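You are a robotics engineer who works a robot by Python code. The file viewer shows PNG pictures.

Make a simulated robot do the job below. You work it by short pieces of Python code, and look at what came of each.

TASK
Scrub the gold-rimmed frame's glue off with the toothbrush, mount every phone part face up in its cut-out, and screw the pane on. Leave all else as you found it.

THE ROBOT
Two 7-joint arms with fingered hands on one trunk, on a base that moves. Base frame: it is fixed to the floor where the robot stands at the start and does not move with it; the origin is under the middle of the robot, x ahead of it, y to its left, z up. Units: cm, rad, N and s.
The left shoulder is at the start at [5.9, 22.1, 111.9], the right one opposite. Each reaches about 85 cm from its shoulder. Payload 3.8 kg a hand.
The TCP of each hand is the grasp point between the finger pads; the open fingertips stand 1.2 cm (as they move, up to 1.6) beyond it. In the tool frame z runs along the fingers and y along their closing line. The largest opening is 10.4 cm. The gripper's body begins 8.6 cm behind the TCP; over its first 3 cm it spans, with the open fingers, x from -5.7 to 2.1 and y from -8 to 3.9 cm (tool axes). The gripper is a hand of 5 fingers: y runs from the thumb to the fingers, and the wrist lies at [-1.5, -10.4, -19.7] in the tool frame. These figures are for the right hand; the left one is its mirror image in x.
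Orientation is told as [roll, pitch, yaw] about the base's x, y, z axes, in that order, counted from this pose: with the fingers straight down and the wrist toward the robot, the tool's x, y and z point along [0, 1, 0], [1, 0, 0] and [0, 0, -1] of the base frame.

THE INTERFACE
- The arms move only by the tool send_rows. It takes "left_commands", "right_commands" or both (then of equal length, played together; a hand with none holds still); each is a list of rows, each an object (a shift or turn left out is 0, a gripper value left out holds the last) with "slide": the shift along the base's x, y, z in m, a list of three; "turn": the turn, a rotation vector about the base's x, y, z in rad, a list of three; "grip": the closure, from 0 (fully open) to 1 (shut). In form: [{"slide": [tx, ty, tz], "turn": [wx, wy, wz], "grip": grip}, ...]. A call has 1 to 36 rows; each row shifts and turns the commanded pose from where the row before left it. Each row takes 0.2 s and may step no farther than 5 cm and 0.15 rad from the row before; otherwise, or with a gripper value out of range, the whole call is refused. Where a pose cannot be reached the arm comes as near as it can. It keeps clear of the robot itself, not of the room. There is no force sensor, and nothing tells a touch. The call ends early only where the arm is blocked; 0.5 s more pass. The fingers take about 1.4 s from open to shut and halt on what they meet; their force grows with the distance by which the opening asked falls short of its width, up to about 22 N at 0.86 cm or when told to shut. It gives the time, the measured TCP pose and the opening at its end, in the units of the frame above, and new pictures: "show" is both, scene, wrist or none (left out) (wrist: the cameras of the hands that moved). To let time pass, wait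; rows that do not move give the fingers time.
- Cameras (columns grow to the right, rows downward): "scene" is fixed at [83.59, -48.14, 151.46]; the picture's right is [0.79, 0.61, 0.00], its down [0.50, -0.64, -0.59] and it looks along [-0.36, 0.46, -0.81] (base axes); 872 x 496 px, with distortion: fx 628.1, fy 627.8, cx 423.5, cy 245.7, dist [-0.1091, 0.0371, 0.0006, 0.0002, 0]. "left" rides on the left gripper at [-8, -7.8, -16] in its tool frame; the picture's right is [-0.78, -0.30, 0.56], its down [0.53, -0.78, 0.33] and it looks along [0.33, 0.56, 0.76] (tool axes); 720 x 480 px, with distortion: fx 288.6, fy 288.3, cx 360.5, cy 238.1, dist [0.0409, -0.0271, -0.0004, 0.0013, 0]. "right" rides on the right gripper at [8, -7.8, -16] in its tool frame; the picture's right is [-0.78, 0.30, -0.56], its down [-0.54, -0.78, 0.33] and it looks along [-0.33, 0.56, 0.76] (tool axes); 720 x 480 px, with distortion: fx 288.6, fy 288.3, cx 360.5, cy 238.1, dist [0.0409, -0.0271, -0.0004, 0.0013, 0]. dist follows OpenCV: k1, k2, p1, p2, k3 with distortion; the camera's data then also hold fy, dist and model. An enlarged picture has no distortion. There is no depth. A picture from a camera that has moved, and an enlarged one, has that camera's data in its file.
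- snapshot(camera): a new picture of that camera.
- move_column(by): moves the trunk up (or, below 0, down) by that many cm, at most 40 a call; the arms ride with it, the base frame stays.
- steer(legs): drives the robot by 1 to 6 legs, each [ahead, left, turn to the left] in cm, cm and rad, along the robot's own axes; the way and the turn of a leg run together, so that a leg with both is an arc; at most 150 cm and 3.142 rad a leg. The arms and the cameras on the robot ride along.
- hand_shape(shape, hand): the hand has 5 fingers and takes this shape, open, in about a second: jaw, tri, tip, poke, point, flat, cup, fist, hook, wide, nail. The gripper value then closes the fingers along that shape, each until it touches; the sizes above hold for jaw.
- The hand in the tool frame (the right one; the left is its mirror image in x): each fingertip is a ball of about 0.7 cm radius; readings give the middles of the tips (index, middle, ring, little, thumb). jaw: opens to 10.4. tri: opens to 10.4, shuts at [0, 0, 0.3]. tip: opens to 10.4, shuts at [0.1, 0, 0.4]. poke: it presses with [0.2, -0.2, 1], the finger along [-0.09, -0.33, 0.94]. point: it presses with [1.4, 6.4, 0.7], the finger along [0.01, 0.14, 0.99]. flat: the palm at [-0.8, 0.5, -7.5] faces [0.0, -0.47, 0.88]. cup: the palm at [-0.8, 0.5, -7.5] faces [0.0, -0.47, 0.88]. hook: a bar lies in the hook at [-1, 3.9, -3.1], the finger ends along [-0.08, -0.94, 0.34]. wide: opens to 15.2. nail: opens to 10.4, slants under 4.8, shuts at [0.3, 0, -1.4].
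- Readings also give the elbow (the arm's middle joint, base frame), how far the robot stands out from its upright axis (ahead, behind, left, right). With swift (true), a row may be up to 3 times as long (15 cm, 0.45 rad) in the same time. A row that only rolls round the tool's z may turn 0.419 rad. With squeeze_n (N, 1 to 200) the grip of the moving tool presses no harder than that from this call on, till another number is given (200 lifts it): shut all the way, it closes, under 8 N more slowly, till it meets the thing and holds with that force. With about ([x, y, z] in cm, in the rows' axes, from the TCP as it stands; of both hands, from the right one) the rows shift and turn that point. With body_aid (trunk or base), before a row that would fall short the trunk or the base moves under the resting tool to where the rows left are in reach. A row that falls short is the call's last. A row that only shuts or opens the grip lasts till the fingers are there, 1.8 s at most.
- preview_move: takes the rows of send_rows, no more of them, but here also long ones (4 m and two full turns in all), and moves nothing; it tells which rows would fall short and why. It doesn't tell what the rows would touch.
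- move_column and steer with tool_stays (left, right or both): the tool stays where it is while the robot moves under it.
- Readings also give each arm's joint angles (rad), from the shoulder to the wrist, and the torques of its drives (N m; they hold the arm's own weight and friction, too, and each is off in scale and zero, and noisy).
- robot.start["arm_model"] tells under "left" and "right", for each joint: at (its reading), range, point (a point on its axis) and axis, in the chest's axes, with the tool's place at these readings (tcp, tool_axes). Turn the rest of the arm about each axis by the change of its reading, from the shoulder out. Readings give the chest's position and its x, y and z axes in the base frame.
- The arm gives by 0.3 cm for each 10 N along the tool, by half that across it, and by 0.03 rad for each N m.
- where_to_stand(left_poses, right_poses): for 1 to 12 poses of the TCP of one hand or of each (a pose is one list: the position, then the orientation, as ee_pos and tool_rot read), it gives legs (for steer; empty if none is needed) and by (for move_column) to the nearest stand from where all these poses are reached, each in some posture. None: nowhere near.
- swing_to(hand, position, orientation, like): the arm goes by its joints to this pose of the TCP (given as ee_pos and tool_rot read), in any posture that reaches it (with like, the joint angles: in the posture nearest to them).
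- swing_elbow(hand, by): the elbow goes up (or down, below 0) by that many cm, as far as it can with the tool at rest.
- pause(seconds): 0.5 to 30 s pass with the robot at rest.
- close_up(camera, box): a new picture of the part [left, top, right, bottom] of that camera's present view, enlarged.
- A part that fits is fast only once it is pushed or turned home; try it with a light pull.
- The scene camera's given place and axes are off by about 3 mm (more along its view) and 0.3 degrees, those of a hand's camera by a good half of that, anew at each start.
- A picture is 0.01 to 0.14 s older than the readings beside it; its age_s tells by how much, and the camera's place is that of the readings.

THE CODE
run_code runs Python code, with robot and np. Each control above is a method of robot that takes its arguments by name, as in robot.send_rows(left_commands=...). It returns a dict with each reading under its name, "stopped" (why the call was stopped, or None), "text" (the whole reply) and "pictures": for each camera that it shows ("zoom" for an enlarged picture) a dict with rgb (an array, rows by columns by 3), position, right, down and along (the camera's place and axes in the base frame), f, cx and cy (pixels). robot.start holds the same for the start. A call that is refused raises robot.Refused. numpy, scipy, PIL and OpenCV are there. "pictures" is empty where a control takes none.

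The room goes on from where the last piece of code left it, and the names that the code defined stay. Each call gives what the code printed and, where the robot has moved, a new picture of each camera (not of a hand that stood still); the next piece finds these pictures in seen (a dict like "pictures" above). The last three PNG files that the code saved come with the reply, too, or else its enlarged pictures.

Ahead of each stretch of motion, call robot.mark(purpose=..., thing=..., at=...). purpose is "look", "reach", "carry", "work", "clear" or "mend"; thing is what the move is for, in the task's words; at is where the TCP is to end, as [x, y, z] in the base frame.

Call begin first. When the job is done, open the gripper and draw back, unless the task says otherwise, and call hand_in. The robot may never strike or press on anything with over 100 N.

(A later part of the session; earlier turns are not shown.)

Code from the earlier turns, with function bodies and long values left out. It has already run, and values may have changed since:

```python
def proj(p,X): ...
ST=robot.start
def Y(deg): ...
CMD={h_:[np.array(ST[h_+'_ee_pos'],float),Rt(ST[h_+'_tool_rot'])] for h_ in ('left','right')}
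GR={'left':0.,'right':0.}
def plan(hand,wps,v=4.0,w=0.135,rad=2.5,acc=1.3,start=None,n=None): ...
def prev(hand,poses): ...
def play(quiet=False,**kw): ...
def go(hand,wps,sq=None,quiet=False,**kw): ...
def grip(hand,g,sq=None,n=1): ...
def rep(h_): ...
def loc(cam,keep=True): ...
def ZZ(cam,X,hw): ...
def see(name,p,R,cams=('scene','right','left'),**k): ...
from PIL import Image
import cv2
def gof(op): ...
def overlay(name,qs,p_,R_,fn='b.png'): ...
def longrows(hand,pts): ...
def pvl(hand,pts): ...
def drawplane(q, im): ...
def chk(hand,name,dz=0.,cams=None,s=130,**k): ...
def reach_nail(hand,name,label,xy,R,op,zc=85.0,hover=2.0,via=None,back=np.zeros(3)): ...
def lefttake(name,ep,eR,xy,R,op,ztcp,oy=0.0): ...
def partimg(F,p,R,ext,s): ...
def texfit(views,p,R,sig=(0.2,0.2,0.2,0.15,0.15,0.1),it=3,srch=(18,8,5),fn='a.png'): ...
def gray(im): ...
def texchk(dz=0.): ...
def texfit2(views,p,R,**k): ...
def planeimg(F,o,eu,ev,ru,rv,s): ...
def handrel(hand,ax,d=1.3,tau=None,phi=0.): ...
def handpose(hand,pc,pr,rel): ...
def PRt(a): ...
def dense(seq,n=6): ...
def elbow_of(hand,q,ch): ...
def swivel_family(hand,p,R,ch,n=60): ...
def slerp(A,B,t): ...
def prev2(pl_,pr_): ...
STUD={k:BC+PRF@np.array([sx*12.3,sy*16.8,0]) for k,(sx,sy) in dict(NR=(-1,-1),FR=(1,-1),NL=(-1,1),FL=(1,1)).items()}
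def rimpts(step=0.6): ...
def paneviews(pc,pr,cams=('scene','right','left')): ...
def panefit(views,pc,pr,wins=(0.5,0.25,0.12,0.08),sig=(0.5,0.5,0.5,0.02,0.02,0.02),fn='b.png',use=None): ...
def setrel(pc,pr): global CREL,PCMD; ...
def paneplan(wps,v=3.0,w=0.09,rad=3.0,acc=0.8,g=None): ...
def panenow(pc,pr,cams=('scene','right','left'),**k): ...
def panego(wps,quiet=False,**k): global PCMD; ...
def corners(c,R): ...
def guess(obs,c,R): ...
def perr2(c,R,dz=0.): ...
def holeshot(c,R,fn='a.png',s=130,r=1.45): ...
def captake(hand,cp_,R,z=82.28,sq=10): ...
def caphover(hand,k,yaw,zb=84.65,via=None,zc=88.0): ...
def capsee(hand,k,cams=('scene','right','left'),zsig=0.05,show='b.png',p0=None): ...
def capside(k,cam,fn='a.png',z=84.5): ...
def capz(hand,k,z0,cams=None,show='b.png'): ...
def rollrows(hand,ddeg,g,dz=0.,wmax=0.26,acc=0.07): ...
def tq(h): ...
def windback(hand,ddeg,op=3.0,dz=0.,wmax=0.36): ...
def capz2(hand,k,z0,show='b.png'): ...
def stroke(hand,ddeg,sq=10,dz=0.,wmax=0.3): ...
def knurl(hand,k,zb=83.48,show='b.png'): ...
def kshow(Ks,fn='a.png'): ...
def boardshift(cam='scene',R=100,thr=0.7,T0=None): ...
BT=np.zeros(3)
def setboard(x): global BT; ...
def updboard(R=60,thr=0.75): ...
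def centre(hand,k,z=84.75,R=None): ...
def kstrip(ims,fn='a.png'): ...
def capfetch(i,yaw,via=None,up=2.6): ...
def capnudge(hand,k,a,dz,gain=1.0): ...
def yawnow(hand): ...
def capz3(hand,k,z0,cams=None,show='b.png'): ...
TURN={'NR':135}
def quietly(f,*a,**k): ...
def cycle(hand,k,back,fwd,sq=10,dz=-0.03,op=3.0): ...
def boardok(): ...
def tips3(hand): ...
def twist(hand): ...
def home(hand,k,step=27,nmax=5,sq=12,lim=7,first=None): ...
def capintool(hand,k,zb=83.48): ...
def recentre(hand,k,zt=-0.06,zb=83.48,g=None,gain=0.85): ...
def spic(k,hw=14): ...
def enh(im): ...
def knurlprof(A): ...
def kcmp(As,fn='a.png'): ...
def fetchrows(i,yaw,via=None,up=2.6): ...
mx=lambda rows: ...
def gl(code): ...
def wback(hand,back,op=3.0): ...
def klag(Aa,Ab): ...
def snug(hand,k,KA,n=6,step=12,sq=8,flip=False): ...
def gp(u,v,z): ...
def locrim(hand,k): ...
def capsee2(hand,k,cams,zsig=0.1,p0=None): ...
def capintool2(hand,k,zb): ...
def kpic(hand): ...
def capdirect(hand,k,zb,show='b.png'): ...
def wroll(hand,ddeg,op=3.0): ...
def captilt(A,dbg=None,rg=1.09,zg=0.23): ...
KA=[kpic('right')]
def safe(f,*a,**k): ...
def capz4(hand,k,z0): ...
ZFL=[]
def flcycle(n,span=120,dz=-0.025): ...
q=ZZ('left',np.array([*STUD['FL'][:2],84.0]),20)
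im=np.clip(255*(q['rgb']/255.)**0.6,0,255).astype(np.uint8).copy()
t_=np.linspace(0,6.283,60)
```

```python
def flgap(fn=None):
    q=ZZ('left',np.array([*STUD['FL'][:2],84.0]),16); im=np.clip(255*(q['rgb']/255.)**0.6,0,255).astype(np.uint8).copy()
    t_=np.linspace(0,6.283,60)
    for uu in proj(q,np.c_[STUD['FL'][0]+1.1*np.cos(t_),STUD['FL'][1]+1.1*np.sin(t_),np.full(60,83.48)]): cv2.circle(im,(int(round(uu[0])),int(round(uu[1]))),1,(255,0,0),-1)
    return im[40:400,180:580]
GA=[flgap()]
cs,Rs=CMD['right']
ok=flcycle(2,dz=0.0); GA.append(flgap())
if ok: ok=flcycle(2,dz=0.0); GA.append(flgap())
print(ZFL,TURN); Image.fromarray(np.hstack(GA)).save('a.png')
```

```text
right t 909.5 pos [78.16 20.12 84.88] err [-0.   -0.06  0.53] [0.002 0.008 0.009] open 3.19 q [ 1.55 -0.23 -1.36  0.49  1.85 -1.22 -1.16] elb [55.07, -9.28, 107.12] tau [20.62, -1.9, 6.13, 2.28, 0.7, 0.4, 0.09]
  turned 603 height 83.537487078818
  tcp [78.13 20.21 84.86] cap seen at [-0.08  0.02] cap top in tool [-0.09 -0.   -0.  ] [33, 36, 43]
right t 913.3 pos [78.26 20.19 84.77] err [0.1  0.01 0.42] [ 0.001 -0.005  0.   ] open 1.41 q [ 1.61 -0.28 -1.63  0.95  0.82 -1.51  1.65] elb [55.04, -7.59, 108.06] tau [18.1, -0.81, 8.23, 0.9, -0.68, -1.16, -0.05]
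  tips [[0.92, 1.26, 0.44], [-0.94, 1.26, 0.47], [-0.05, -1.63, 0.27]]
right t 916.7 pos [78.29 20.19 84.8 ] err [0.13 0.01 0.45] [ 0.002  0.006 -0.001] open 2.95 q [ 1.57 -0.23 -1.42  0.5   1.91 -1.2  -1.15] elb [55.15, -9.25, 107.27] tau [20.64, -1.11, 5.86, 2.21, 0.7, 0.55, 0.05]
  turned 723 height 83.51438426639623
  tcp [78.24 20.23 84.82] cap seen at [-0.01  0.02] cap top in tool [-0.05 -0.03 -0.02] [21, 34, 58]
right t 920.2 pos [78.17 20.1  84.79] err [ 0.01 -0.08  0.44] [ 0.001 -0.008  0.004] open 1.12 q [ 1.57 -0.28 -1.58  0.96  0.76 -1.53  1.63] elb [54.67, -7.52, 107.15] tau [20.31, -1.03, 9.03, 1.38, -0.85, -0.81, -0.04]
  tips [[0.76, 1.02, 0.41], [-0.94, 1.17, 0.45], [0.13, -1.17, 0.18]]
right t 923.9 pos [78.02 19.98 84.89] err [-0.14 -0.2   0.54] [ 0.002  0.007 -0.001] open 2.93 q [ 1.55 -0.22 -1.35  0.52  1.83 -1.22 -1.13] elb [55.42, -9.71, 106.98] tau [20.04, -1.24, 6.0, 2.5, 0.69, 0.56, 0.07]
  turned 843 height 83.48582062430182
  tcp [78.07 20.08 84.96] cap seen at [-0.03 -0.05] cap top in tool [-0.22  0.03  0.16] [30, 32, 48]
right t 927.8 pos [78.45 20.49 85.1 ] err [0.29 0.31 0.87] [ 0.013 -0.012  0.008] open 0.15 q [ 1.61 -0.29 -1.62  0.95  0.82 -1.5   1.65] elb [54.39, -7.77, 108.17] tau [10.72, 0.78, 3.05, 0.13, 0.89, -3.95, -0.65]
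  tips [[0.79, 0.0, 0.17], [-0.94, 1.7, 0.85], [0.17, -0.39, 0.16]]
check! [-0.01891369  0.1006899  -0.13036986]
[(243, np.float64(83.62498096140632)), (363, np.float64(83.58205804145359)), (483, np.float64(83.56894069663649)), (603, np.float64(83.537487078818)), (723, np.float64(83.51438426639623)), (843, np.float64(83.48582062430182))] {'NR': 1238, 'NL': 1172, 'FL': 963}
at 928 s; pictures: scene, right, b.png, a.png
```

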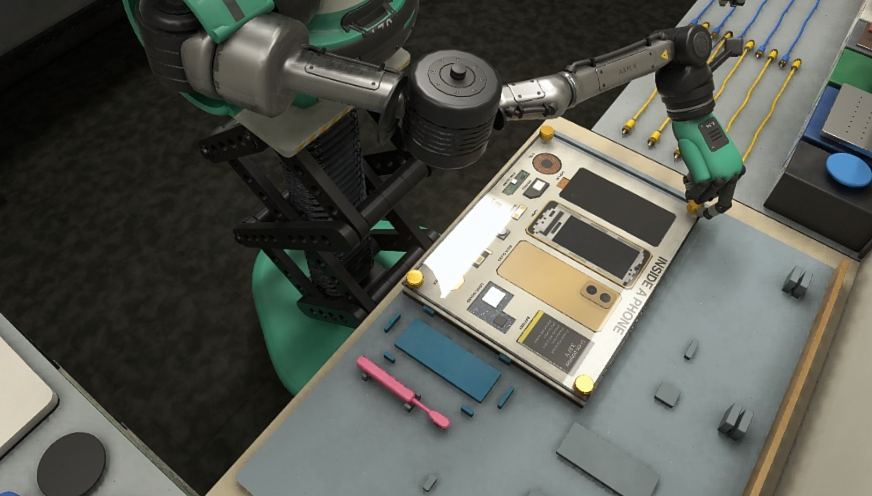

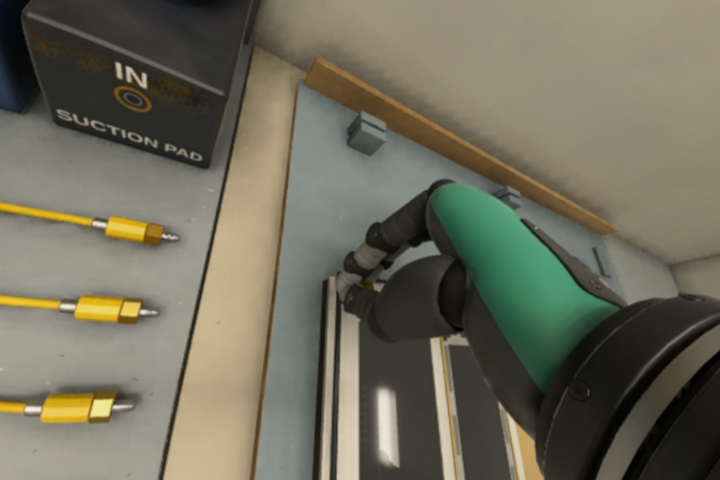

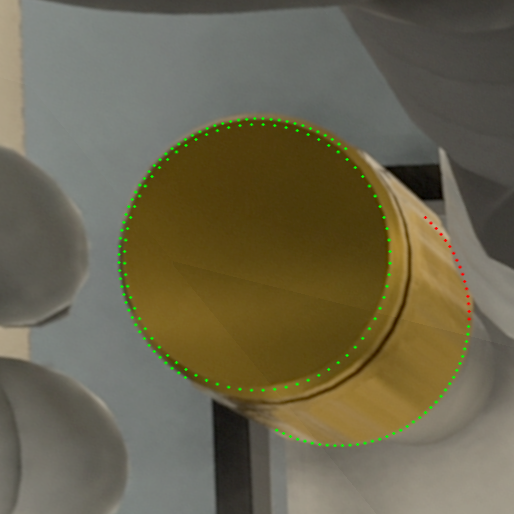

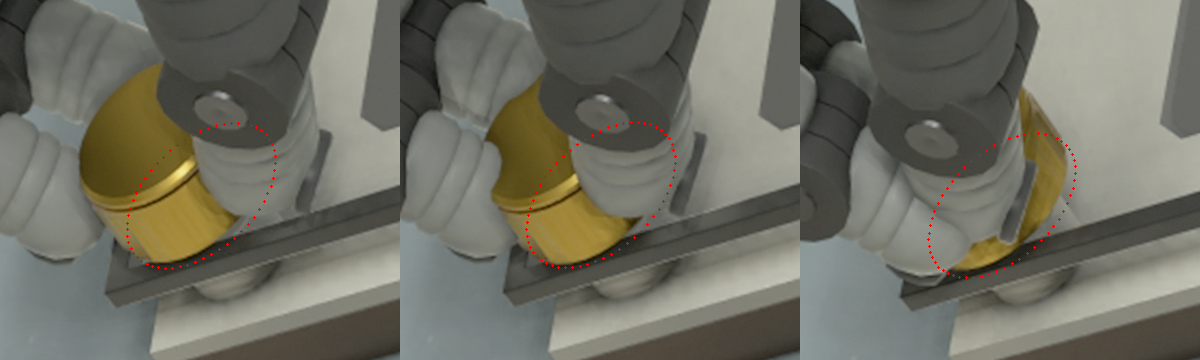

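```python
print('in all',np.degrees(BT[0]).round(2),BT[1:].round(2),STUD['FL'].round(2))
cs,Rs=CMD['right']; g=gof(3.2); up=cs+[0,0,0.9]
robot.mark(purpose='mend',thing='screw cap of the pane (far left)',at=[*map(float,STUD['FL'][:2]),84.8])
play(right=[(cs+[0,0,0.6],Rs,1.0),(up,Rs,g)])
boardok(); print(STUD['FL'].round(2))
cs,Rs=CMD['right']; c_=np.array([STUD['FL'][0]-0.08,STUD['FL'][1]-0.03,cs[2]])
rows=[(c_,Rs,g)]; CMD['right'][0]=c_.copy(); rows+=rollrows('right',118,g,wmax=0.33,acc=0.09); CMD['right'][0]=cs
t=prev('right',rows); print(t)
if 'every row' in t:
    play(right=rows); print('height',capz4('right','FL',83.55)); e,Qt=capdirect('right','FL',83.56); Image.fromarray(flgap()).save('a.png')
```

```text
in all -0.32 [-1.91 -2.52] [78.73 19.84 83.33]
right t 928.7 pos [78.18 20.57 85.36] err [0.02 0.39 0.23] [ 0.009 -0.001  0.005] open 0.58 q [ 1.61 -0.29 -1.62  0.96  0.82 -1.51  1.64] elb [54.86, -7.98, 108.12] tau [19.0, 0.91, 7.5, 0.16, -1.05, -2.58, -0.25]
  board moved 0.00 deg [-0.001  0.001]
[78.73 19.84 83.33]
every row is in reach
right t 931.7 pos [78.66 19.75 85.38] err [ 0.01 -0.06  0.25] [0.001 0.003 0.003] open 3.35 q [ 1.57 -0.21 -1.39  0.53  1.86 -1.2  -1.11] elb [55.38, -9.87, 107.39] tau [20.69, -1.37, 6.11, 2.24, 0.68, 0.6, 0.04]
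height 83.41280796435916
  tcp [78.69 19.81 85.38] cap seen at [-0.09 -0.03] cap top in tool [0.04 0.   0.63] [29, 39, 53]
at 932 s; pictures: scene, right, b.png, a.png
```

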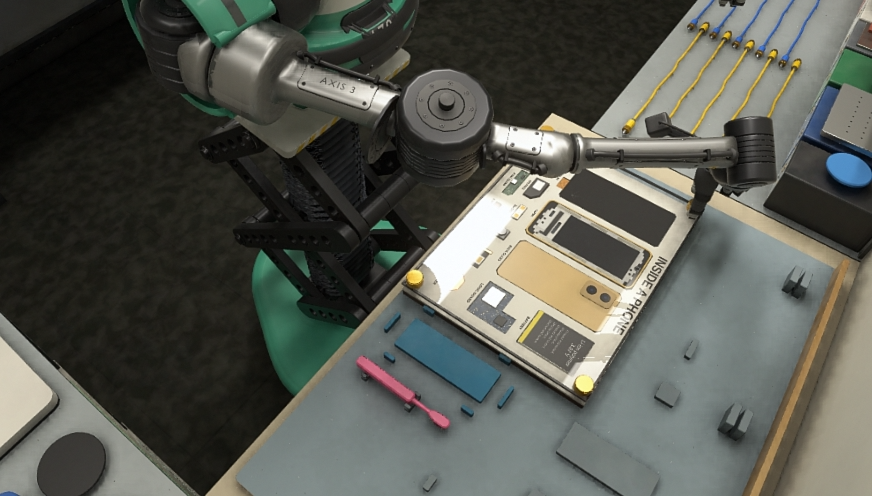

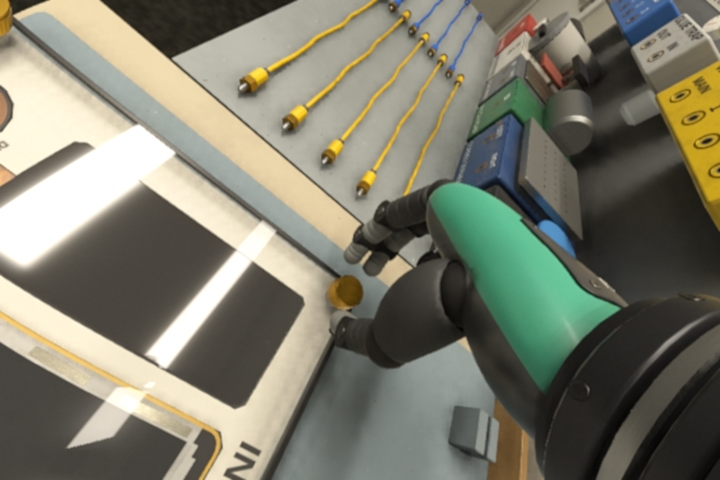

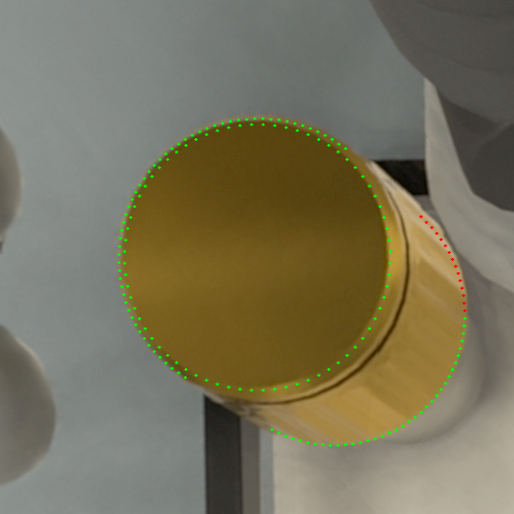

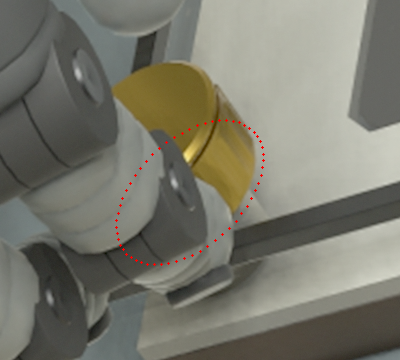

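```python
cs,Rs=CMD['right']; g=gof(3.1)
robot.mark(purpose='work',thing='screw cap of the pane (far left)',at=[*map(float,STUD['FL'][:2]),84.72])
play(right=[(cs+[0,0,-0.3],Rs,g),(cs+[0,0,-0.58],Rs,g),(cs+[0,0,-0.72],Rs,g)])
def flstroke(span,zb,sq=8):
    e,Qt=capdirect('right','FL',zb); cs,Rs=CMD['right']; d=np.zeros(3)
    if abs(e[0])>0.1: d+=Qt@np.array([e[0]*0.6,0,0])
    if e[2]>0.02: d[2]-=min(0.2,e[2]+0.03)
    if np.abs(d).max()>0:
        play(quiet=True,right=[(cs+d,Rs,GR['right'])]); e,Qt=capdirect('right','FL',zb)
        if abs(e[0])>0.16 or e[2]>0.12: print('off centre'); return False
    if not stroke('right',-span,sq=sq,dz=0,wmax=0.2): return False
    TURN['FL']+=span; t3=tips3('right'); x=safe(updboard,R=30)
    if x is None or np.abs(x[1:]).max()>0.15 or t3[2,0]<-0.3 or t3[2,1]>-1.1: print('check!',x); return False
    return True
ok=flstroke(116,83.56); Image.fromarray(flgap()).save('a.png'); print(TURN,yawnow('right'))
```

```text
right t 932.5 pos [78.86 19.71 84.7 ] err [ 0.21 -0.1   0.29] [ 0.     0.006 -0.   ] open 3.09 q [ 1.56 -0.22 -1.38  0.5   1.86 -1.19 -1.12] elb [55.33, -9.85, 107.26] tau [19.84, -1.77, 6.48, 2.36, 0.71, 0.54, -0.01]
  tcp [78.85 19.76 84.68] cap seen at [-0.04 -0.04] cap top in tool [ 0.15  0.06 -0.07] [35, 31, 61]
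  tcp [78.69 19.82 84.82] cap seen at [0.01 0.01] cap top in tool [-0.06  0.02  0.07] [27, 31, 51]
right t 937.4 pos [78.77 19.72 84.67] err [ 0.21 -0.08  0.25] [ 0.002 -0.004 -0.003] open 1.58 q [ 1.6  -0.26 -1.63  0.97  0.82 -1.48  1.62] elb [55.05, -8.53, 108.31] tau [18.05, -1.72, 9.0, 1.11, -0.39, -0.8, -0.06]
  tips [[0.91, 1.18, 0.48], [-0.79, 1.3, 0.31], [0.12, -1.54, 0.18]]
{'NR': 1238, 'NL': 1172, 'FL': 1079} -18.0000000000003
at 937 s; pictures: scene, right, b.png, a.png
```

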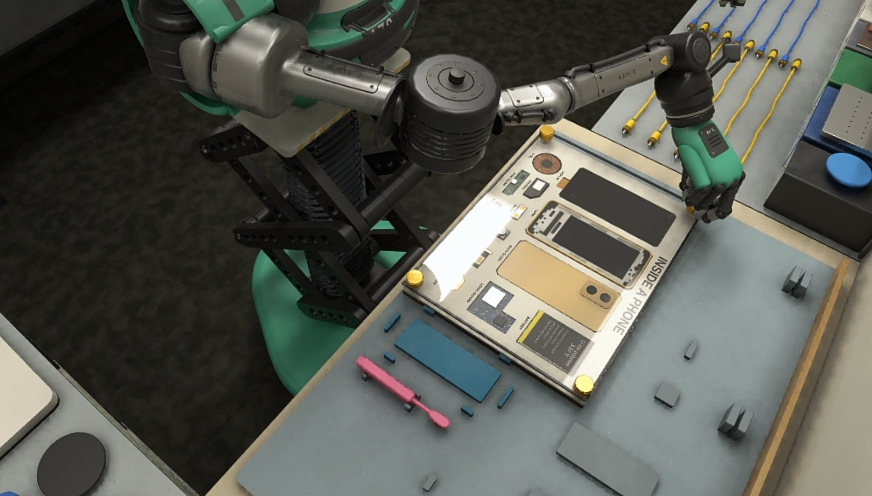

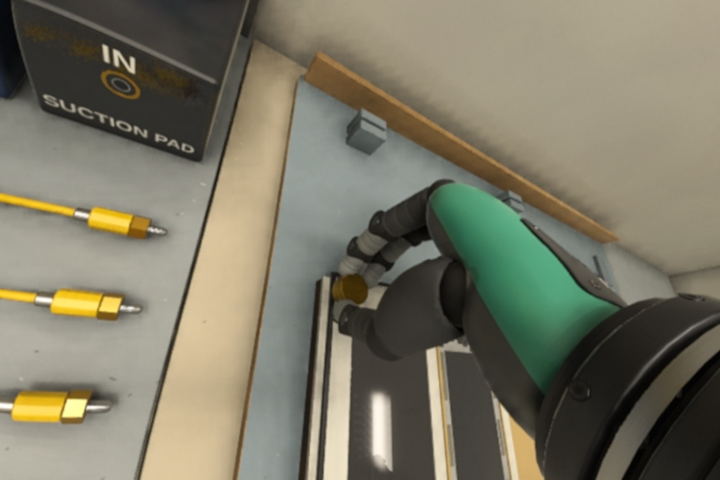

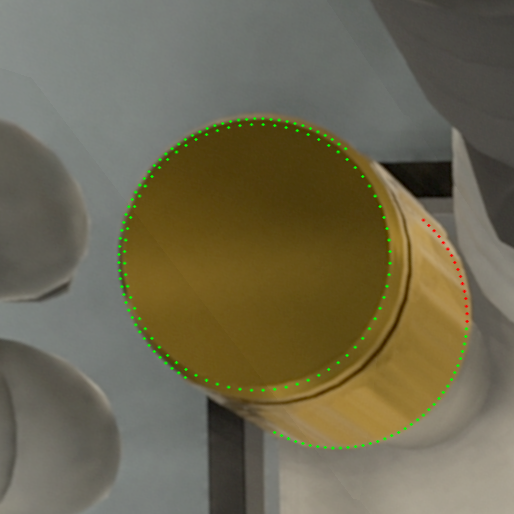

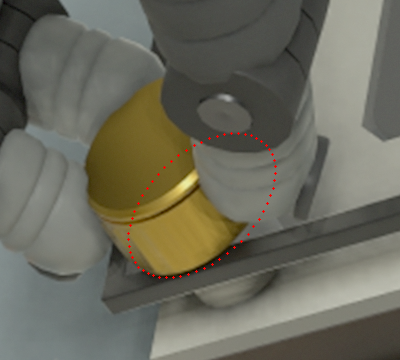

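```python
wroll('right',116); print('height',capz4('right','FL',83.4))
ok=flstroke(62,83.52)
if ok:
    KA=[kpic('right')]; captilt(KA[0]); snug('right','FL',KA,n=4,step=13); boardok(); captilt(KA[-1])
```

```text
right t 940.7 pos [78.56 19.84 84.91] err [0.   0.04 0.49] [0.002 0.007 0.01 ] open 2.89 q [ 1.56 -0.21 -1.41  0.53  1.89 -1.19 -1.12] elb [55.2, -9.97, 107.34] tau [20.8, -1.12, 6.3, 2.38, 0.68, 0.51, 0.05]
height 83.3587357177797
  tcp [78.58 19.86 84.94] cap seen at [-0.01  0.07] cap top in tool [-0.15  0.03  0.22] [19, 33, 57]
  tcp [78.59 19.77 84.78] cap seen at [-0.03  0.07] cap top in tool [-0.13  0.13  0.07] [21, 34, 54]
right t 943.9 pos [78.72 20.04 84.74] err [0.07 0.23 0.53] [ 0.008 -0.001  0.004] open 0.8 q [ 1.76  0.02 -1.83  1.24  1.21 -0.82  0.81] elb [56.99, -16.56, 111.88] tau [18.68, 1.41, 8.5, -1.23, -0.66, -0.75, -0.27]
  tips [[0.97, 0.61, 0.42], [-0.82, 1.21, 0.38], [0.31, -1.21, 0.38]]
pos [-0.15  0.09 -0.06] tilt about tool x,y [0.5 1.3] sd [0. 0.] n 58 77 99 rms 13.2
Traceback (most recent call last):
  File "code383", line 4, in <module>
    KA=[kpic('right')]; captilt(KA[0]); snug('right','FL',KA,n=4,step=13); boardok(); captilt(KA[-1])
                                        ~~~~^^^^^^^^^^^^^^^^^^^^^^^^^^^^^
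  File "code344", line 16, in snug
    lag,sc=klag(KA[-2],KA[-1]); print('  at',TURN[k],'yaw %.0f'%yawnow(hand),'lag %.1f (%.2f)'%(lag,sc),tips3(hand).tolist(),ST[hand+'_ee_pos'])
           ~~~~^^^^^^^^^^^^^^^
  File "code344", line 5, in klag
    u,_=knurlprof(A); g_=cv2.GaussianBlur(u.astype(np.float32).mean(2),(0,0),1.0)
        ~~~~~~~~~^^^
  File "code329", line 17, in knurlprof
    c=np.polyfit(pts[m,1],pts[m,0],2); r=pts[:,0]-np.polyval(c,pts[:,1]); m=np.abs(r)<max(2.5,2*np.median(np.abs(r)))
                 ~~~^^^^^
IndexError: too many indices for array: array is 1-dimensional, but 2 were indexed
at 945 s; pictures: scene, right, b.png
```

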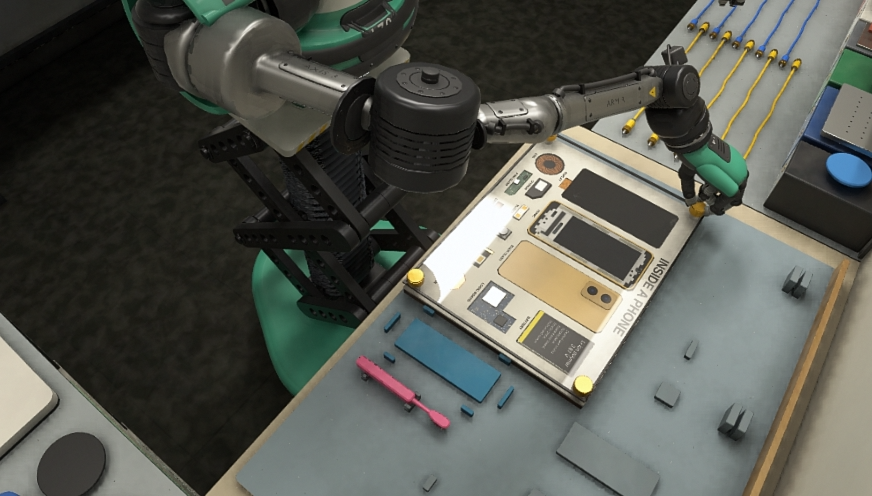

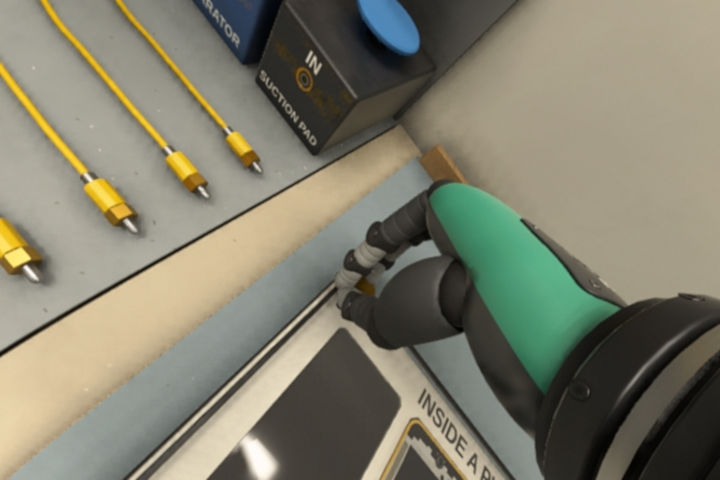

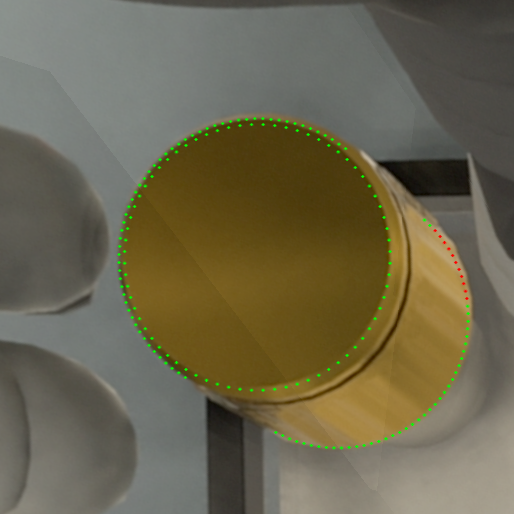

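```python
rep('right'); print(tips3('right').tolist()); quietly(updboard,R=100,thr=0.7); boardok(); print('in all',np.degrees(BT[0]).round(2),BT[1:].round(2),STUD['FL'].round(2))
cs,Rs=CMD['right']; g=gof(3.2); R=Y(72); c_=np.array([STUD['FL'][0]-0.08,STUD['FL'][1]-0.05,85.0])
robot.mark(purpose='mend',thing='screw cap of the pane (far left)',at=[*map(float,STUD['FL'][:2]),84.8])
wps=[(cs+[0,0,1.9],Rs,gof(1.2),1.0),(c_+[0,0,1.2],R,g,1.0),(c_,R,g,0.5)]
rows=plan('right',wps,rad=0.5); t=prev('right',rows); print(len(rows),t)
if 'every row' in t:
    play(right=rows); boardok(); print('height',capz4('right','FL',83.45)); e,Qt=capdirect('right','FL',83.5)
    print('scene',safe(capz3,'right','FL',83.52,show='c.png'))
    Image.fromarray(flgap()).save('a.png')
```

```text
right t 945.0 pos [78.71 20.06 84.8 ] err [0.06 0.25 0.59] [ 0.005 -0.001  0.006] open 0.65 q [ 1.78 -0.03 -1.84  1.24  1.11 -0.94  1.1 ] elb [56.75, -14.87, 111.8] tau [17.54, 2.56, 5.91, -1.11, -0.75, -1.87, -0.37]
[[0.85, 0.21, 0.32], [-0.96, 1.6, 0.46], [0.2, -0.75, 0.18]]
  board moved -0.00 deg [ 0.001 -0.002]
in all -1.15 [-1.71 -2.47] [79.18 19.71 83.33]
13 every row is in reach
right t 948.1 pos [79.15 19.62 85.49] err [ 0.05 -0.04  0.49] [0.002 0.003 0.003] open 2.99 q [ 1.62  0.01 -1.58  0.99  1.69 -0.88 -0.37] elb [56.77, -16.43, 107.78] tau [18.89, -0.76, 9.8, 1.41, 0.31, 0.94, 0.05]
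  board moved -0.21 deg [0.065 0.012]
height 83.32396896852995
  tcp [79.15 19.59 85.49] cap seen at [0.07 0.01] cap top in tool [-0.18  0.17  0.8 ] [18, 57, 40]
scene 83.56982040616488
at 948 s; pictures: scene, right, b.png, c.png, a.png
```

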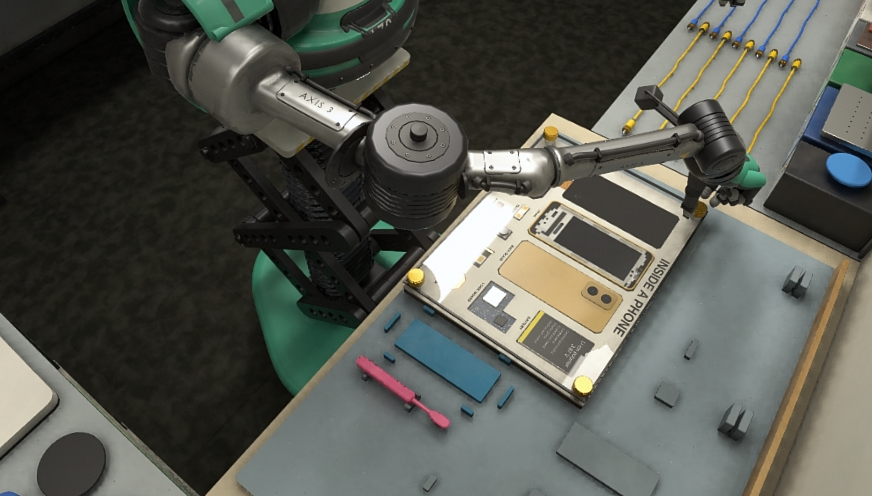

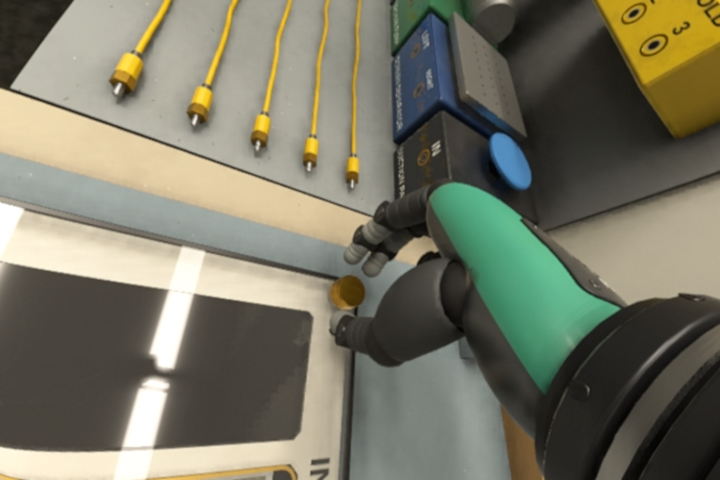

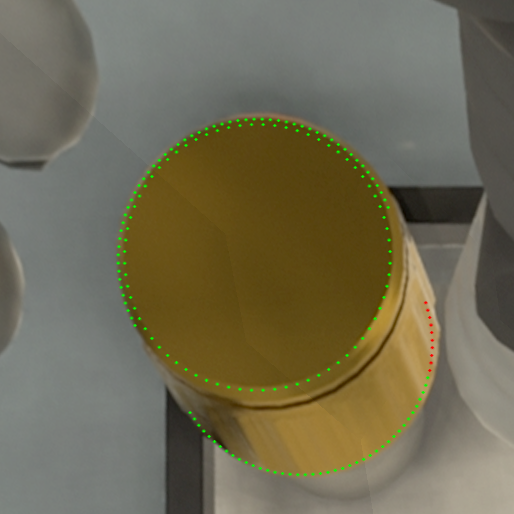

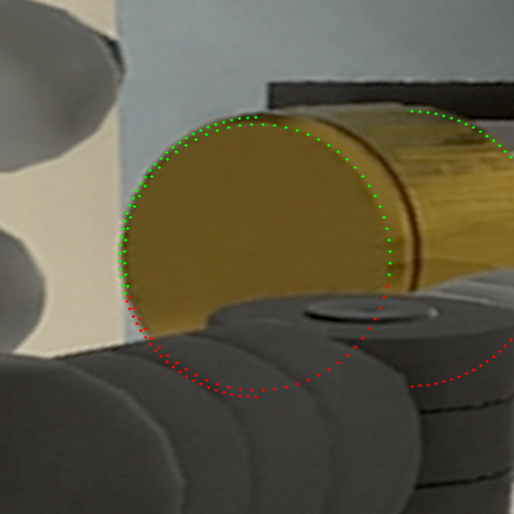

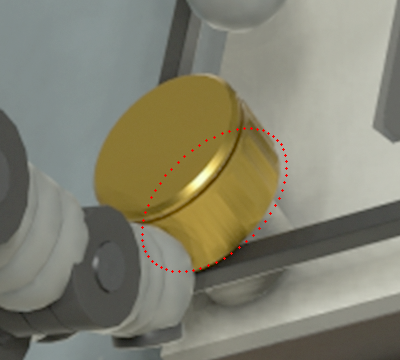

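```python
def settle(hand,k,zb,xt=0.04,zt=-0.08,tries=3):
    for i in range(tries):
        e,Qt=capdirect(hand,k,zb); d=e-np.array([xt,0.04,zt])
        if abs(d[0])<0.085 and abs(d[1])<0.16 and -0.1<d[2]<0.09: return True
        if i==tries-1: return False
        cs,Rs=CMD[hand]; gain=0.9 if np.linalg.norm(d)>0.4 else 0.65
        D=Qt@(d*[gain,gain,0.95]); n=max(1,int(np.ceil(np.linalg.norm(D)/0.3)))
        play(quiet=True,**{hand:[(cs+np.r_[D[:2]*min(1,(j+1)/max(1,n-1)),D[2]*(j+1)/n],Rs,GR[hand]) for j in range(n)]})
robot.mark(purpose='work',thing='screw cap of the pane (far left)',at=[*map(float,STUD['FL'][:2]),84.68])
ok=settle('right','FL',83.54); print(ok); rep('right'); Image.fromarray(flgap()).save('a.png')
```

```text
tcp [79.15 19.59 85.49] cap seen at [0.04 0.  ] cap top in tool [-0.16  0.15  0.76] [22, 65, 38]
  tcp [79.44 19.76 84.64] cap seen at [-0.01 -0.01] cap top in tool [ 0.11 -0.12 -0.09] [10, 67, 54]
True
right t 949.0 pos [79.45 19.58 84.7 ] err [ 0.16 -0.12  0.5 ] [0.002 0.003 0.003] open 3.02 q [ 1.6   0.   -1.58  0.96  1.69 -0.87 -0.39] elb [56.93, -15.95, 107.55] tau [19.32, -1.13, 8.96, 1.53, 0.29, 0.8, 0.04]
at 949 s; pictures: scene, right, b.png, a.png
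```

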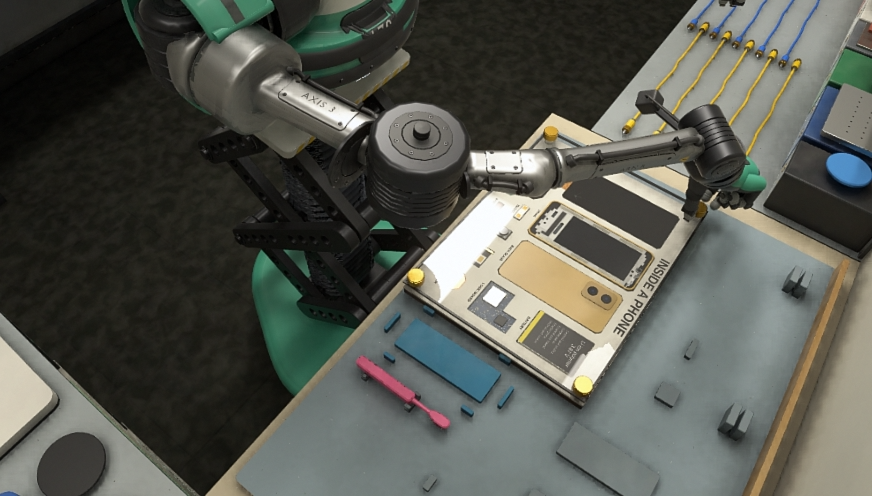

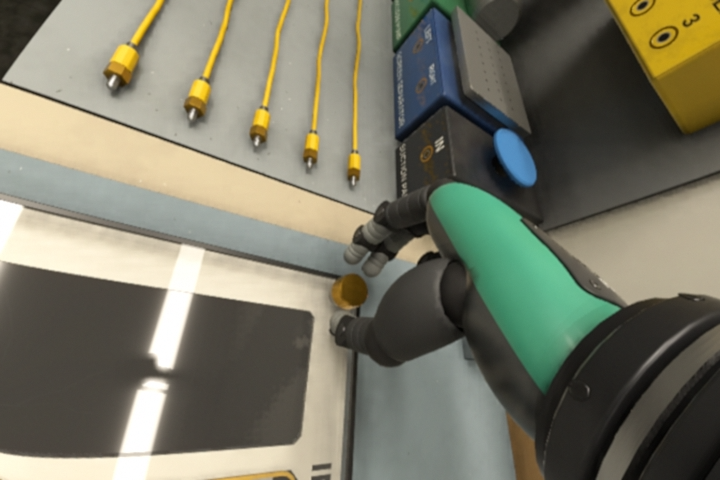

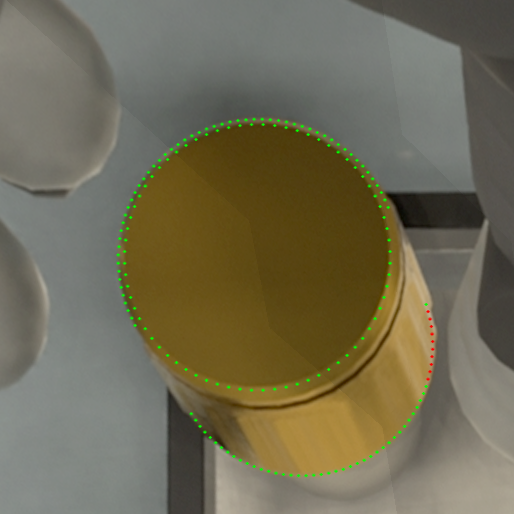

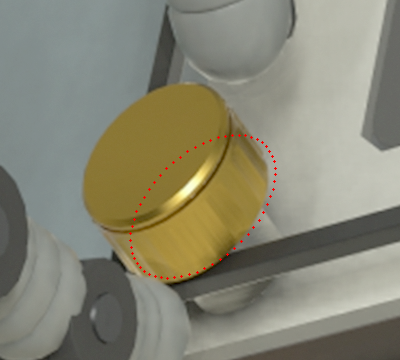

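```python
def steps(hand,k,KA,angles,sq=8):
    """returns 'tight' when the knurl stays behind and the thumb is dragged, 'off' when the grip drifts"""
    for s_ in angles:
        rows=rollrows(hand,-s_,1.0,wmax=0.2); t=prev(hand,rows)
        if 'every row' not in t: print(t); return 'reach'
        play(quiet=True,squeeze_n=sq,**{hand:rows}); TURN[k]+=s_; KA.append(kpic(hand)); t3=tips3(hand)
        l=safe(klag,KA[-2],KA[-1]); xt=safe(captilt,KA[-1])
        px=None if xt is None else round(xt[0]+0.434*xt[2]+0.08,2)
        print('  at',TURN[k],'yaw %.0f'%yawnow(hand),'lag',None if l is None else np.round(l,1).tolist(),'cap x',px,t3.tolist(),ST[hand+'_ee_pos'],'tau7',tq(hand)[6])
        if t3[2,0]<-0.24: return 'tight?'
        if t3[2,0]>0.22 or t3[2,1]>-1.15 or px is None or abs(px)>0.3: return 'off'
    return 'on'
grip('right',1.0,sq=8); KA=[kpic('right')]; captilt(KA[0])
print(steps('right','FL',KA,[29,29,29])); boardok(); kcmp(KA[-4:]); Image.fromarray(flgap()).save('b.png')
```

```text
right t 950.3 pos [79.38 19.82 84.83] err [0.09 0.12 0.63] [0.003 0.002 0.003] open 0.53 q [ 1.61  0.   -1.58  0.96  1.69 -0.87 -0.39] elb [56.93, -15.95, 107.55] tau [17.44, -1.17, 7.24, 1.07, 0.07, 0.44, -0.08]
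tips [[0.97, 0.76, 0.4], [-0.94, 0.94, 0.56], [-2.5, -0.72, -5.65], [-3.62, -0.87, -6.22], [0.03, -1.51, 0.26]]
pos [ 0.05 -0.03  0.04] tilt about tool x,y [0.3 0.1] sd [0. 0.] n 104 92 89 rms 5.0
  at 1183 yaw 43 lag [-0.7, 0.7] cap x 0.6 [[1.16, 0.87, 0.58], [-0.88, 0.54, 0.42], [-0.26, -1.22, 0.27]] [79.67, 19.31, 84.69] tau7 0.23
tight?
  board moved 0.95 deg [-0.07   0.244]
apex [233, 166]
at 952 s; pictures: scene, right, a.png, b.png
```

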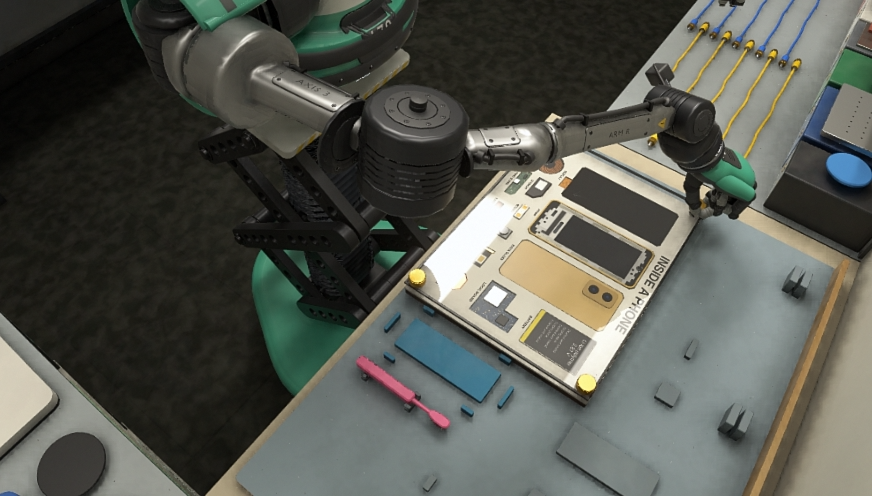

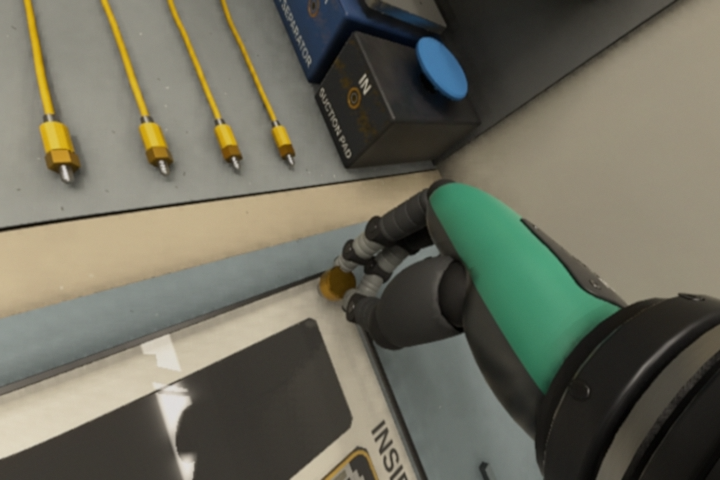

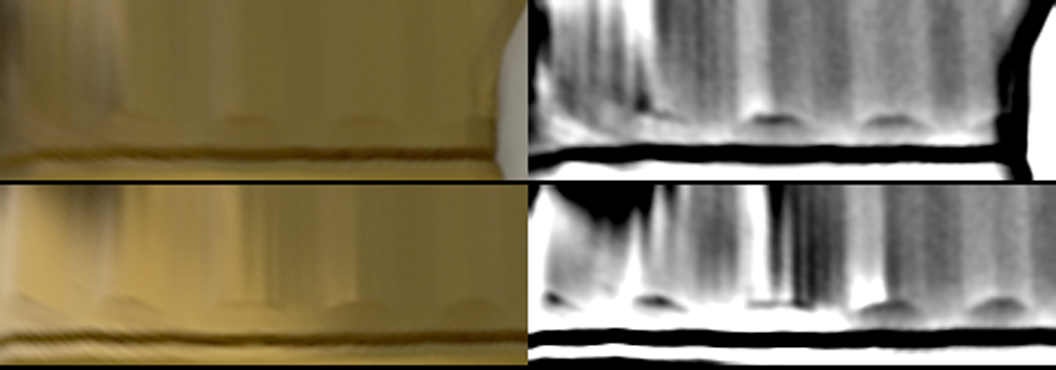

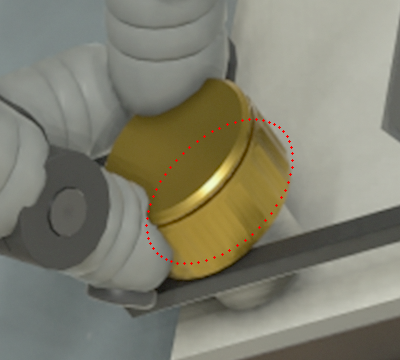

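```python
boardok(); print('in all',np.degrees(BT[0]).round(2),BT[1:].round(2),STUD['FL'].round(2))
def groovefit(cam,k,z0,hw,dbg=None):
    """height of the cap from its dark groove (0.96 above the underside), the axis being the stud's"""
    q=ZZ(cam,np.array([*STUD[k][:2],z0+0.8]),hw); Af=q['rgb'].astype(np.float32); g=cv2.GaussianBlur(np.sqrt(Af.mean(2)/255)*255,(0,0),1.0)
    sat=cv2.GaussianBlur((Af[...,0]-Af[...,2])/(Af[...,0]+Af[...,2]+1),(0,0),1.0)
    th0=np.arctan2(*(np.array(q['position'])-STUD[k])[[1,0]]); TH=th0+np.radians(np.arange(-66,67,3)); zz=z0+0.96+np.arange(-0.3,0.3,0.005)
    T,Z=np.meshgrid(TH,zz); u=proj(q,np.c_[STUD[k][0]+1.09*np.cos(T.ravel()),STUD[k][1]+1.09*np.sin(T.ravel()),Z.ravel()]).reshape(*T.shape,2).astype(np.float32)
    G=cv2.remap(g,u[...,0],u[...,1],cv2.INTER_LINEAR); S=cv2.remap(sat,u[...,0],u[...,1],cv2.INTER_LINEAR)
    r=np.minimum(np.roll(G,9,0),np.roll(G,-9,0))-G; r[:10]=0; r[-10:]=0; r*=(np.minimum(np.roll(S,12,0),np.roll(S,-12,0))>0.25)
    i=r.argmax(0); m=r.max(0)>8; zg=zz[i]-0.96
    if dbg:
        im=np.clip(255*(q['rgb']/255.)**0.6,0,255).astype(np.uint8).copy()
        for j in np.where(m)[0]: cv2.circle(im,(int(u[i[j],j,0]),int(u[i[j],j,1])),1,(255,0,0),-1)
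        Image.fromarray(im).save(dbg)
    if m.sum()<4: print(cam,k,'not seen'); return None
    a=np.degrees(TH-th0)[m]; c=np.polyfit(a,zg[m],1); print(cam,k,'n',m.sum(),'angles',a.min().round(),a.max().round(),'z %.3f'%np.median(zg[m]),'at 0: %.3f'%c[1],'slope/60deg %.3f'%(c[0]*60)); return c[1]
for k in ('NL','FL','NR','FR'):
    safe_=groovefit('scene',k,83.5,16,'a.png' if k=='FL' else None)
    if k in ('NL','FL'): groovefit('left',k,83.5,20 if k=='FL' else 30,'b.png' if k=='FL' else None)
```

```text
board moved -0.01 deg [ 0.002 -0.001]
in all -0.41 [-1.71 -2.21] [78.95 20.12 83.33]
scene NL not seen
left NL n 38 angles -66.0 45.0 z 83.398 at 0: 83.393 slope/60deg -0.053
scene FL not seen
left FL n 34 angles -51.0 51.0 z 83.390 at 0: 83.397 slope/60deg 0.137
scene NR n 42 angles -60.0 66.0 z 83.565 at 0: 83.565 slope/60deg -0.014
scene FR n 40 angles -66.0 66.0 z 83.570 at 0: 83.565 slope/60deg -0.035
at 952 s; pictures: a.png, b.png
```

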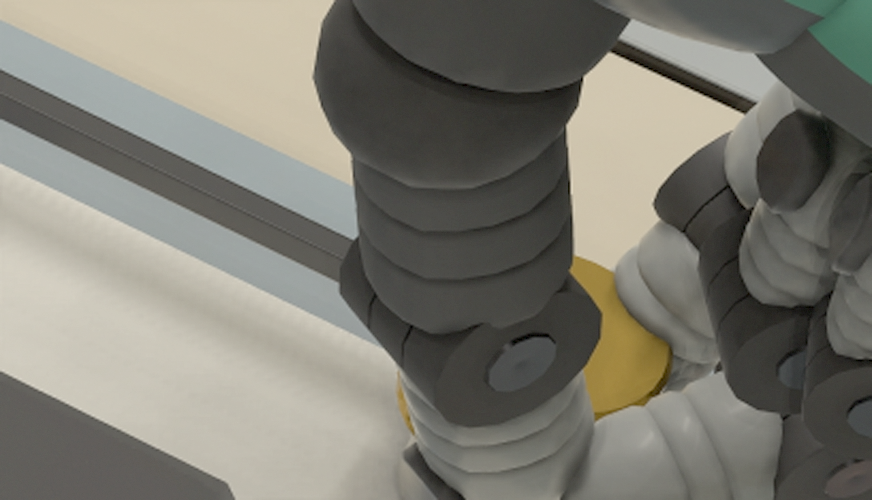

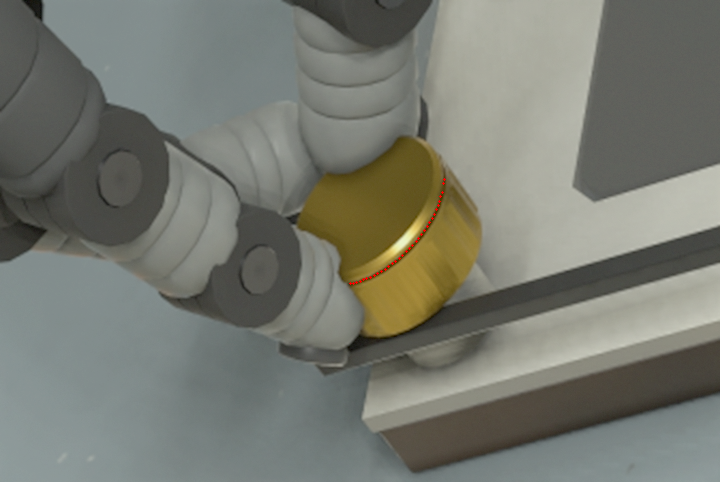

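```python
cs,Rs=CMD['right']; g=gof(3.4); R=Y(70)
robot.mark(purpose='mend',thing='screw cap of the pane (far left)',at=[*map(float,STUD['FL'][:2]),85.6])
play(right=[(cs+[0,0,0.3],Rs,g)],quiet=True); GR['right']=g
boardok(); c_=np.array([STUD['FL'][0]-0.08,STUD['FL'][1]-0.05,cs[2]+1.1])
go('right',[(c_,R,g,0.8)]); boardok(); loc('left')
for k in ('NL','FL','NR','FR'):
    groovefit('scene',k,83.52,16,'a.png' if k=='FL' else None)
    if k in ('NL','FL'): groovefit('left',k,83.5,20 if k=='FL' else 30,'b.png' if k=='FL' else None)
```

```text
board moved 0.43 deg [-0.08  0.08]
right t 954.8 pos [78.7  20.23 85.72] err [ 0.03 -0.01  0.42] [0.005 0.005 0.006] open 3.37 q [ 1.63  0.01 -1.6   1.02  1.67 -0.86 -0.29] elb [56.6, -16.07, 108.48] tau [19.61, -1.2, 10.44, 0.94, 0.36, 0.93, -0.03]
  board moved -0.00 deg [ 0.    -0.001]
left 6 labels, mean off [ 0.122 -0.061  0.   ] sd [0.018 0.019 0.   ]
  left tcp [65.9  49.88 99.07] vs cmd [-0.1  -0.12  0.07] dn [ 0.049  0.023 -0.058  0.001  0.001  0.001]
scene NL n 36 angles -66.0 66.0 z 83.582 at 0: 83.590 slope/60deg -0.031
left NL n 38 angles -66.0 66.0 z 83.532 at 0: 83.531 slope/60deg -0.020
scene FL n 27 angles -12.0 66.0 z 83.625 at 0: 83.638 slope/60deg -0.042
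left FL n 40 angles -57.0 60.0 z 83.562 at 0: 83.564 slope/60deg 0.017
scene NR n 42 angles -60.0 66.0 z 83.570 at 0: 83.570 slope/60deg -0.010
scene FR n 38 angles -57.0 66.0 z 83.578 at 0: 83.576 slope/60deg -0.037
at 955 s; pictures: scene, right, a.png, b.png
```

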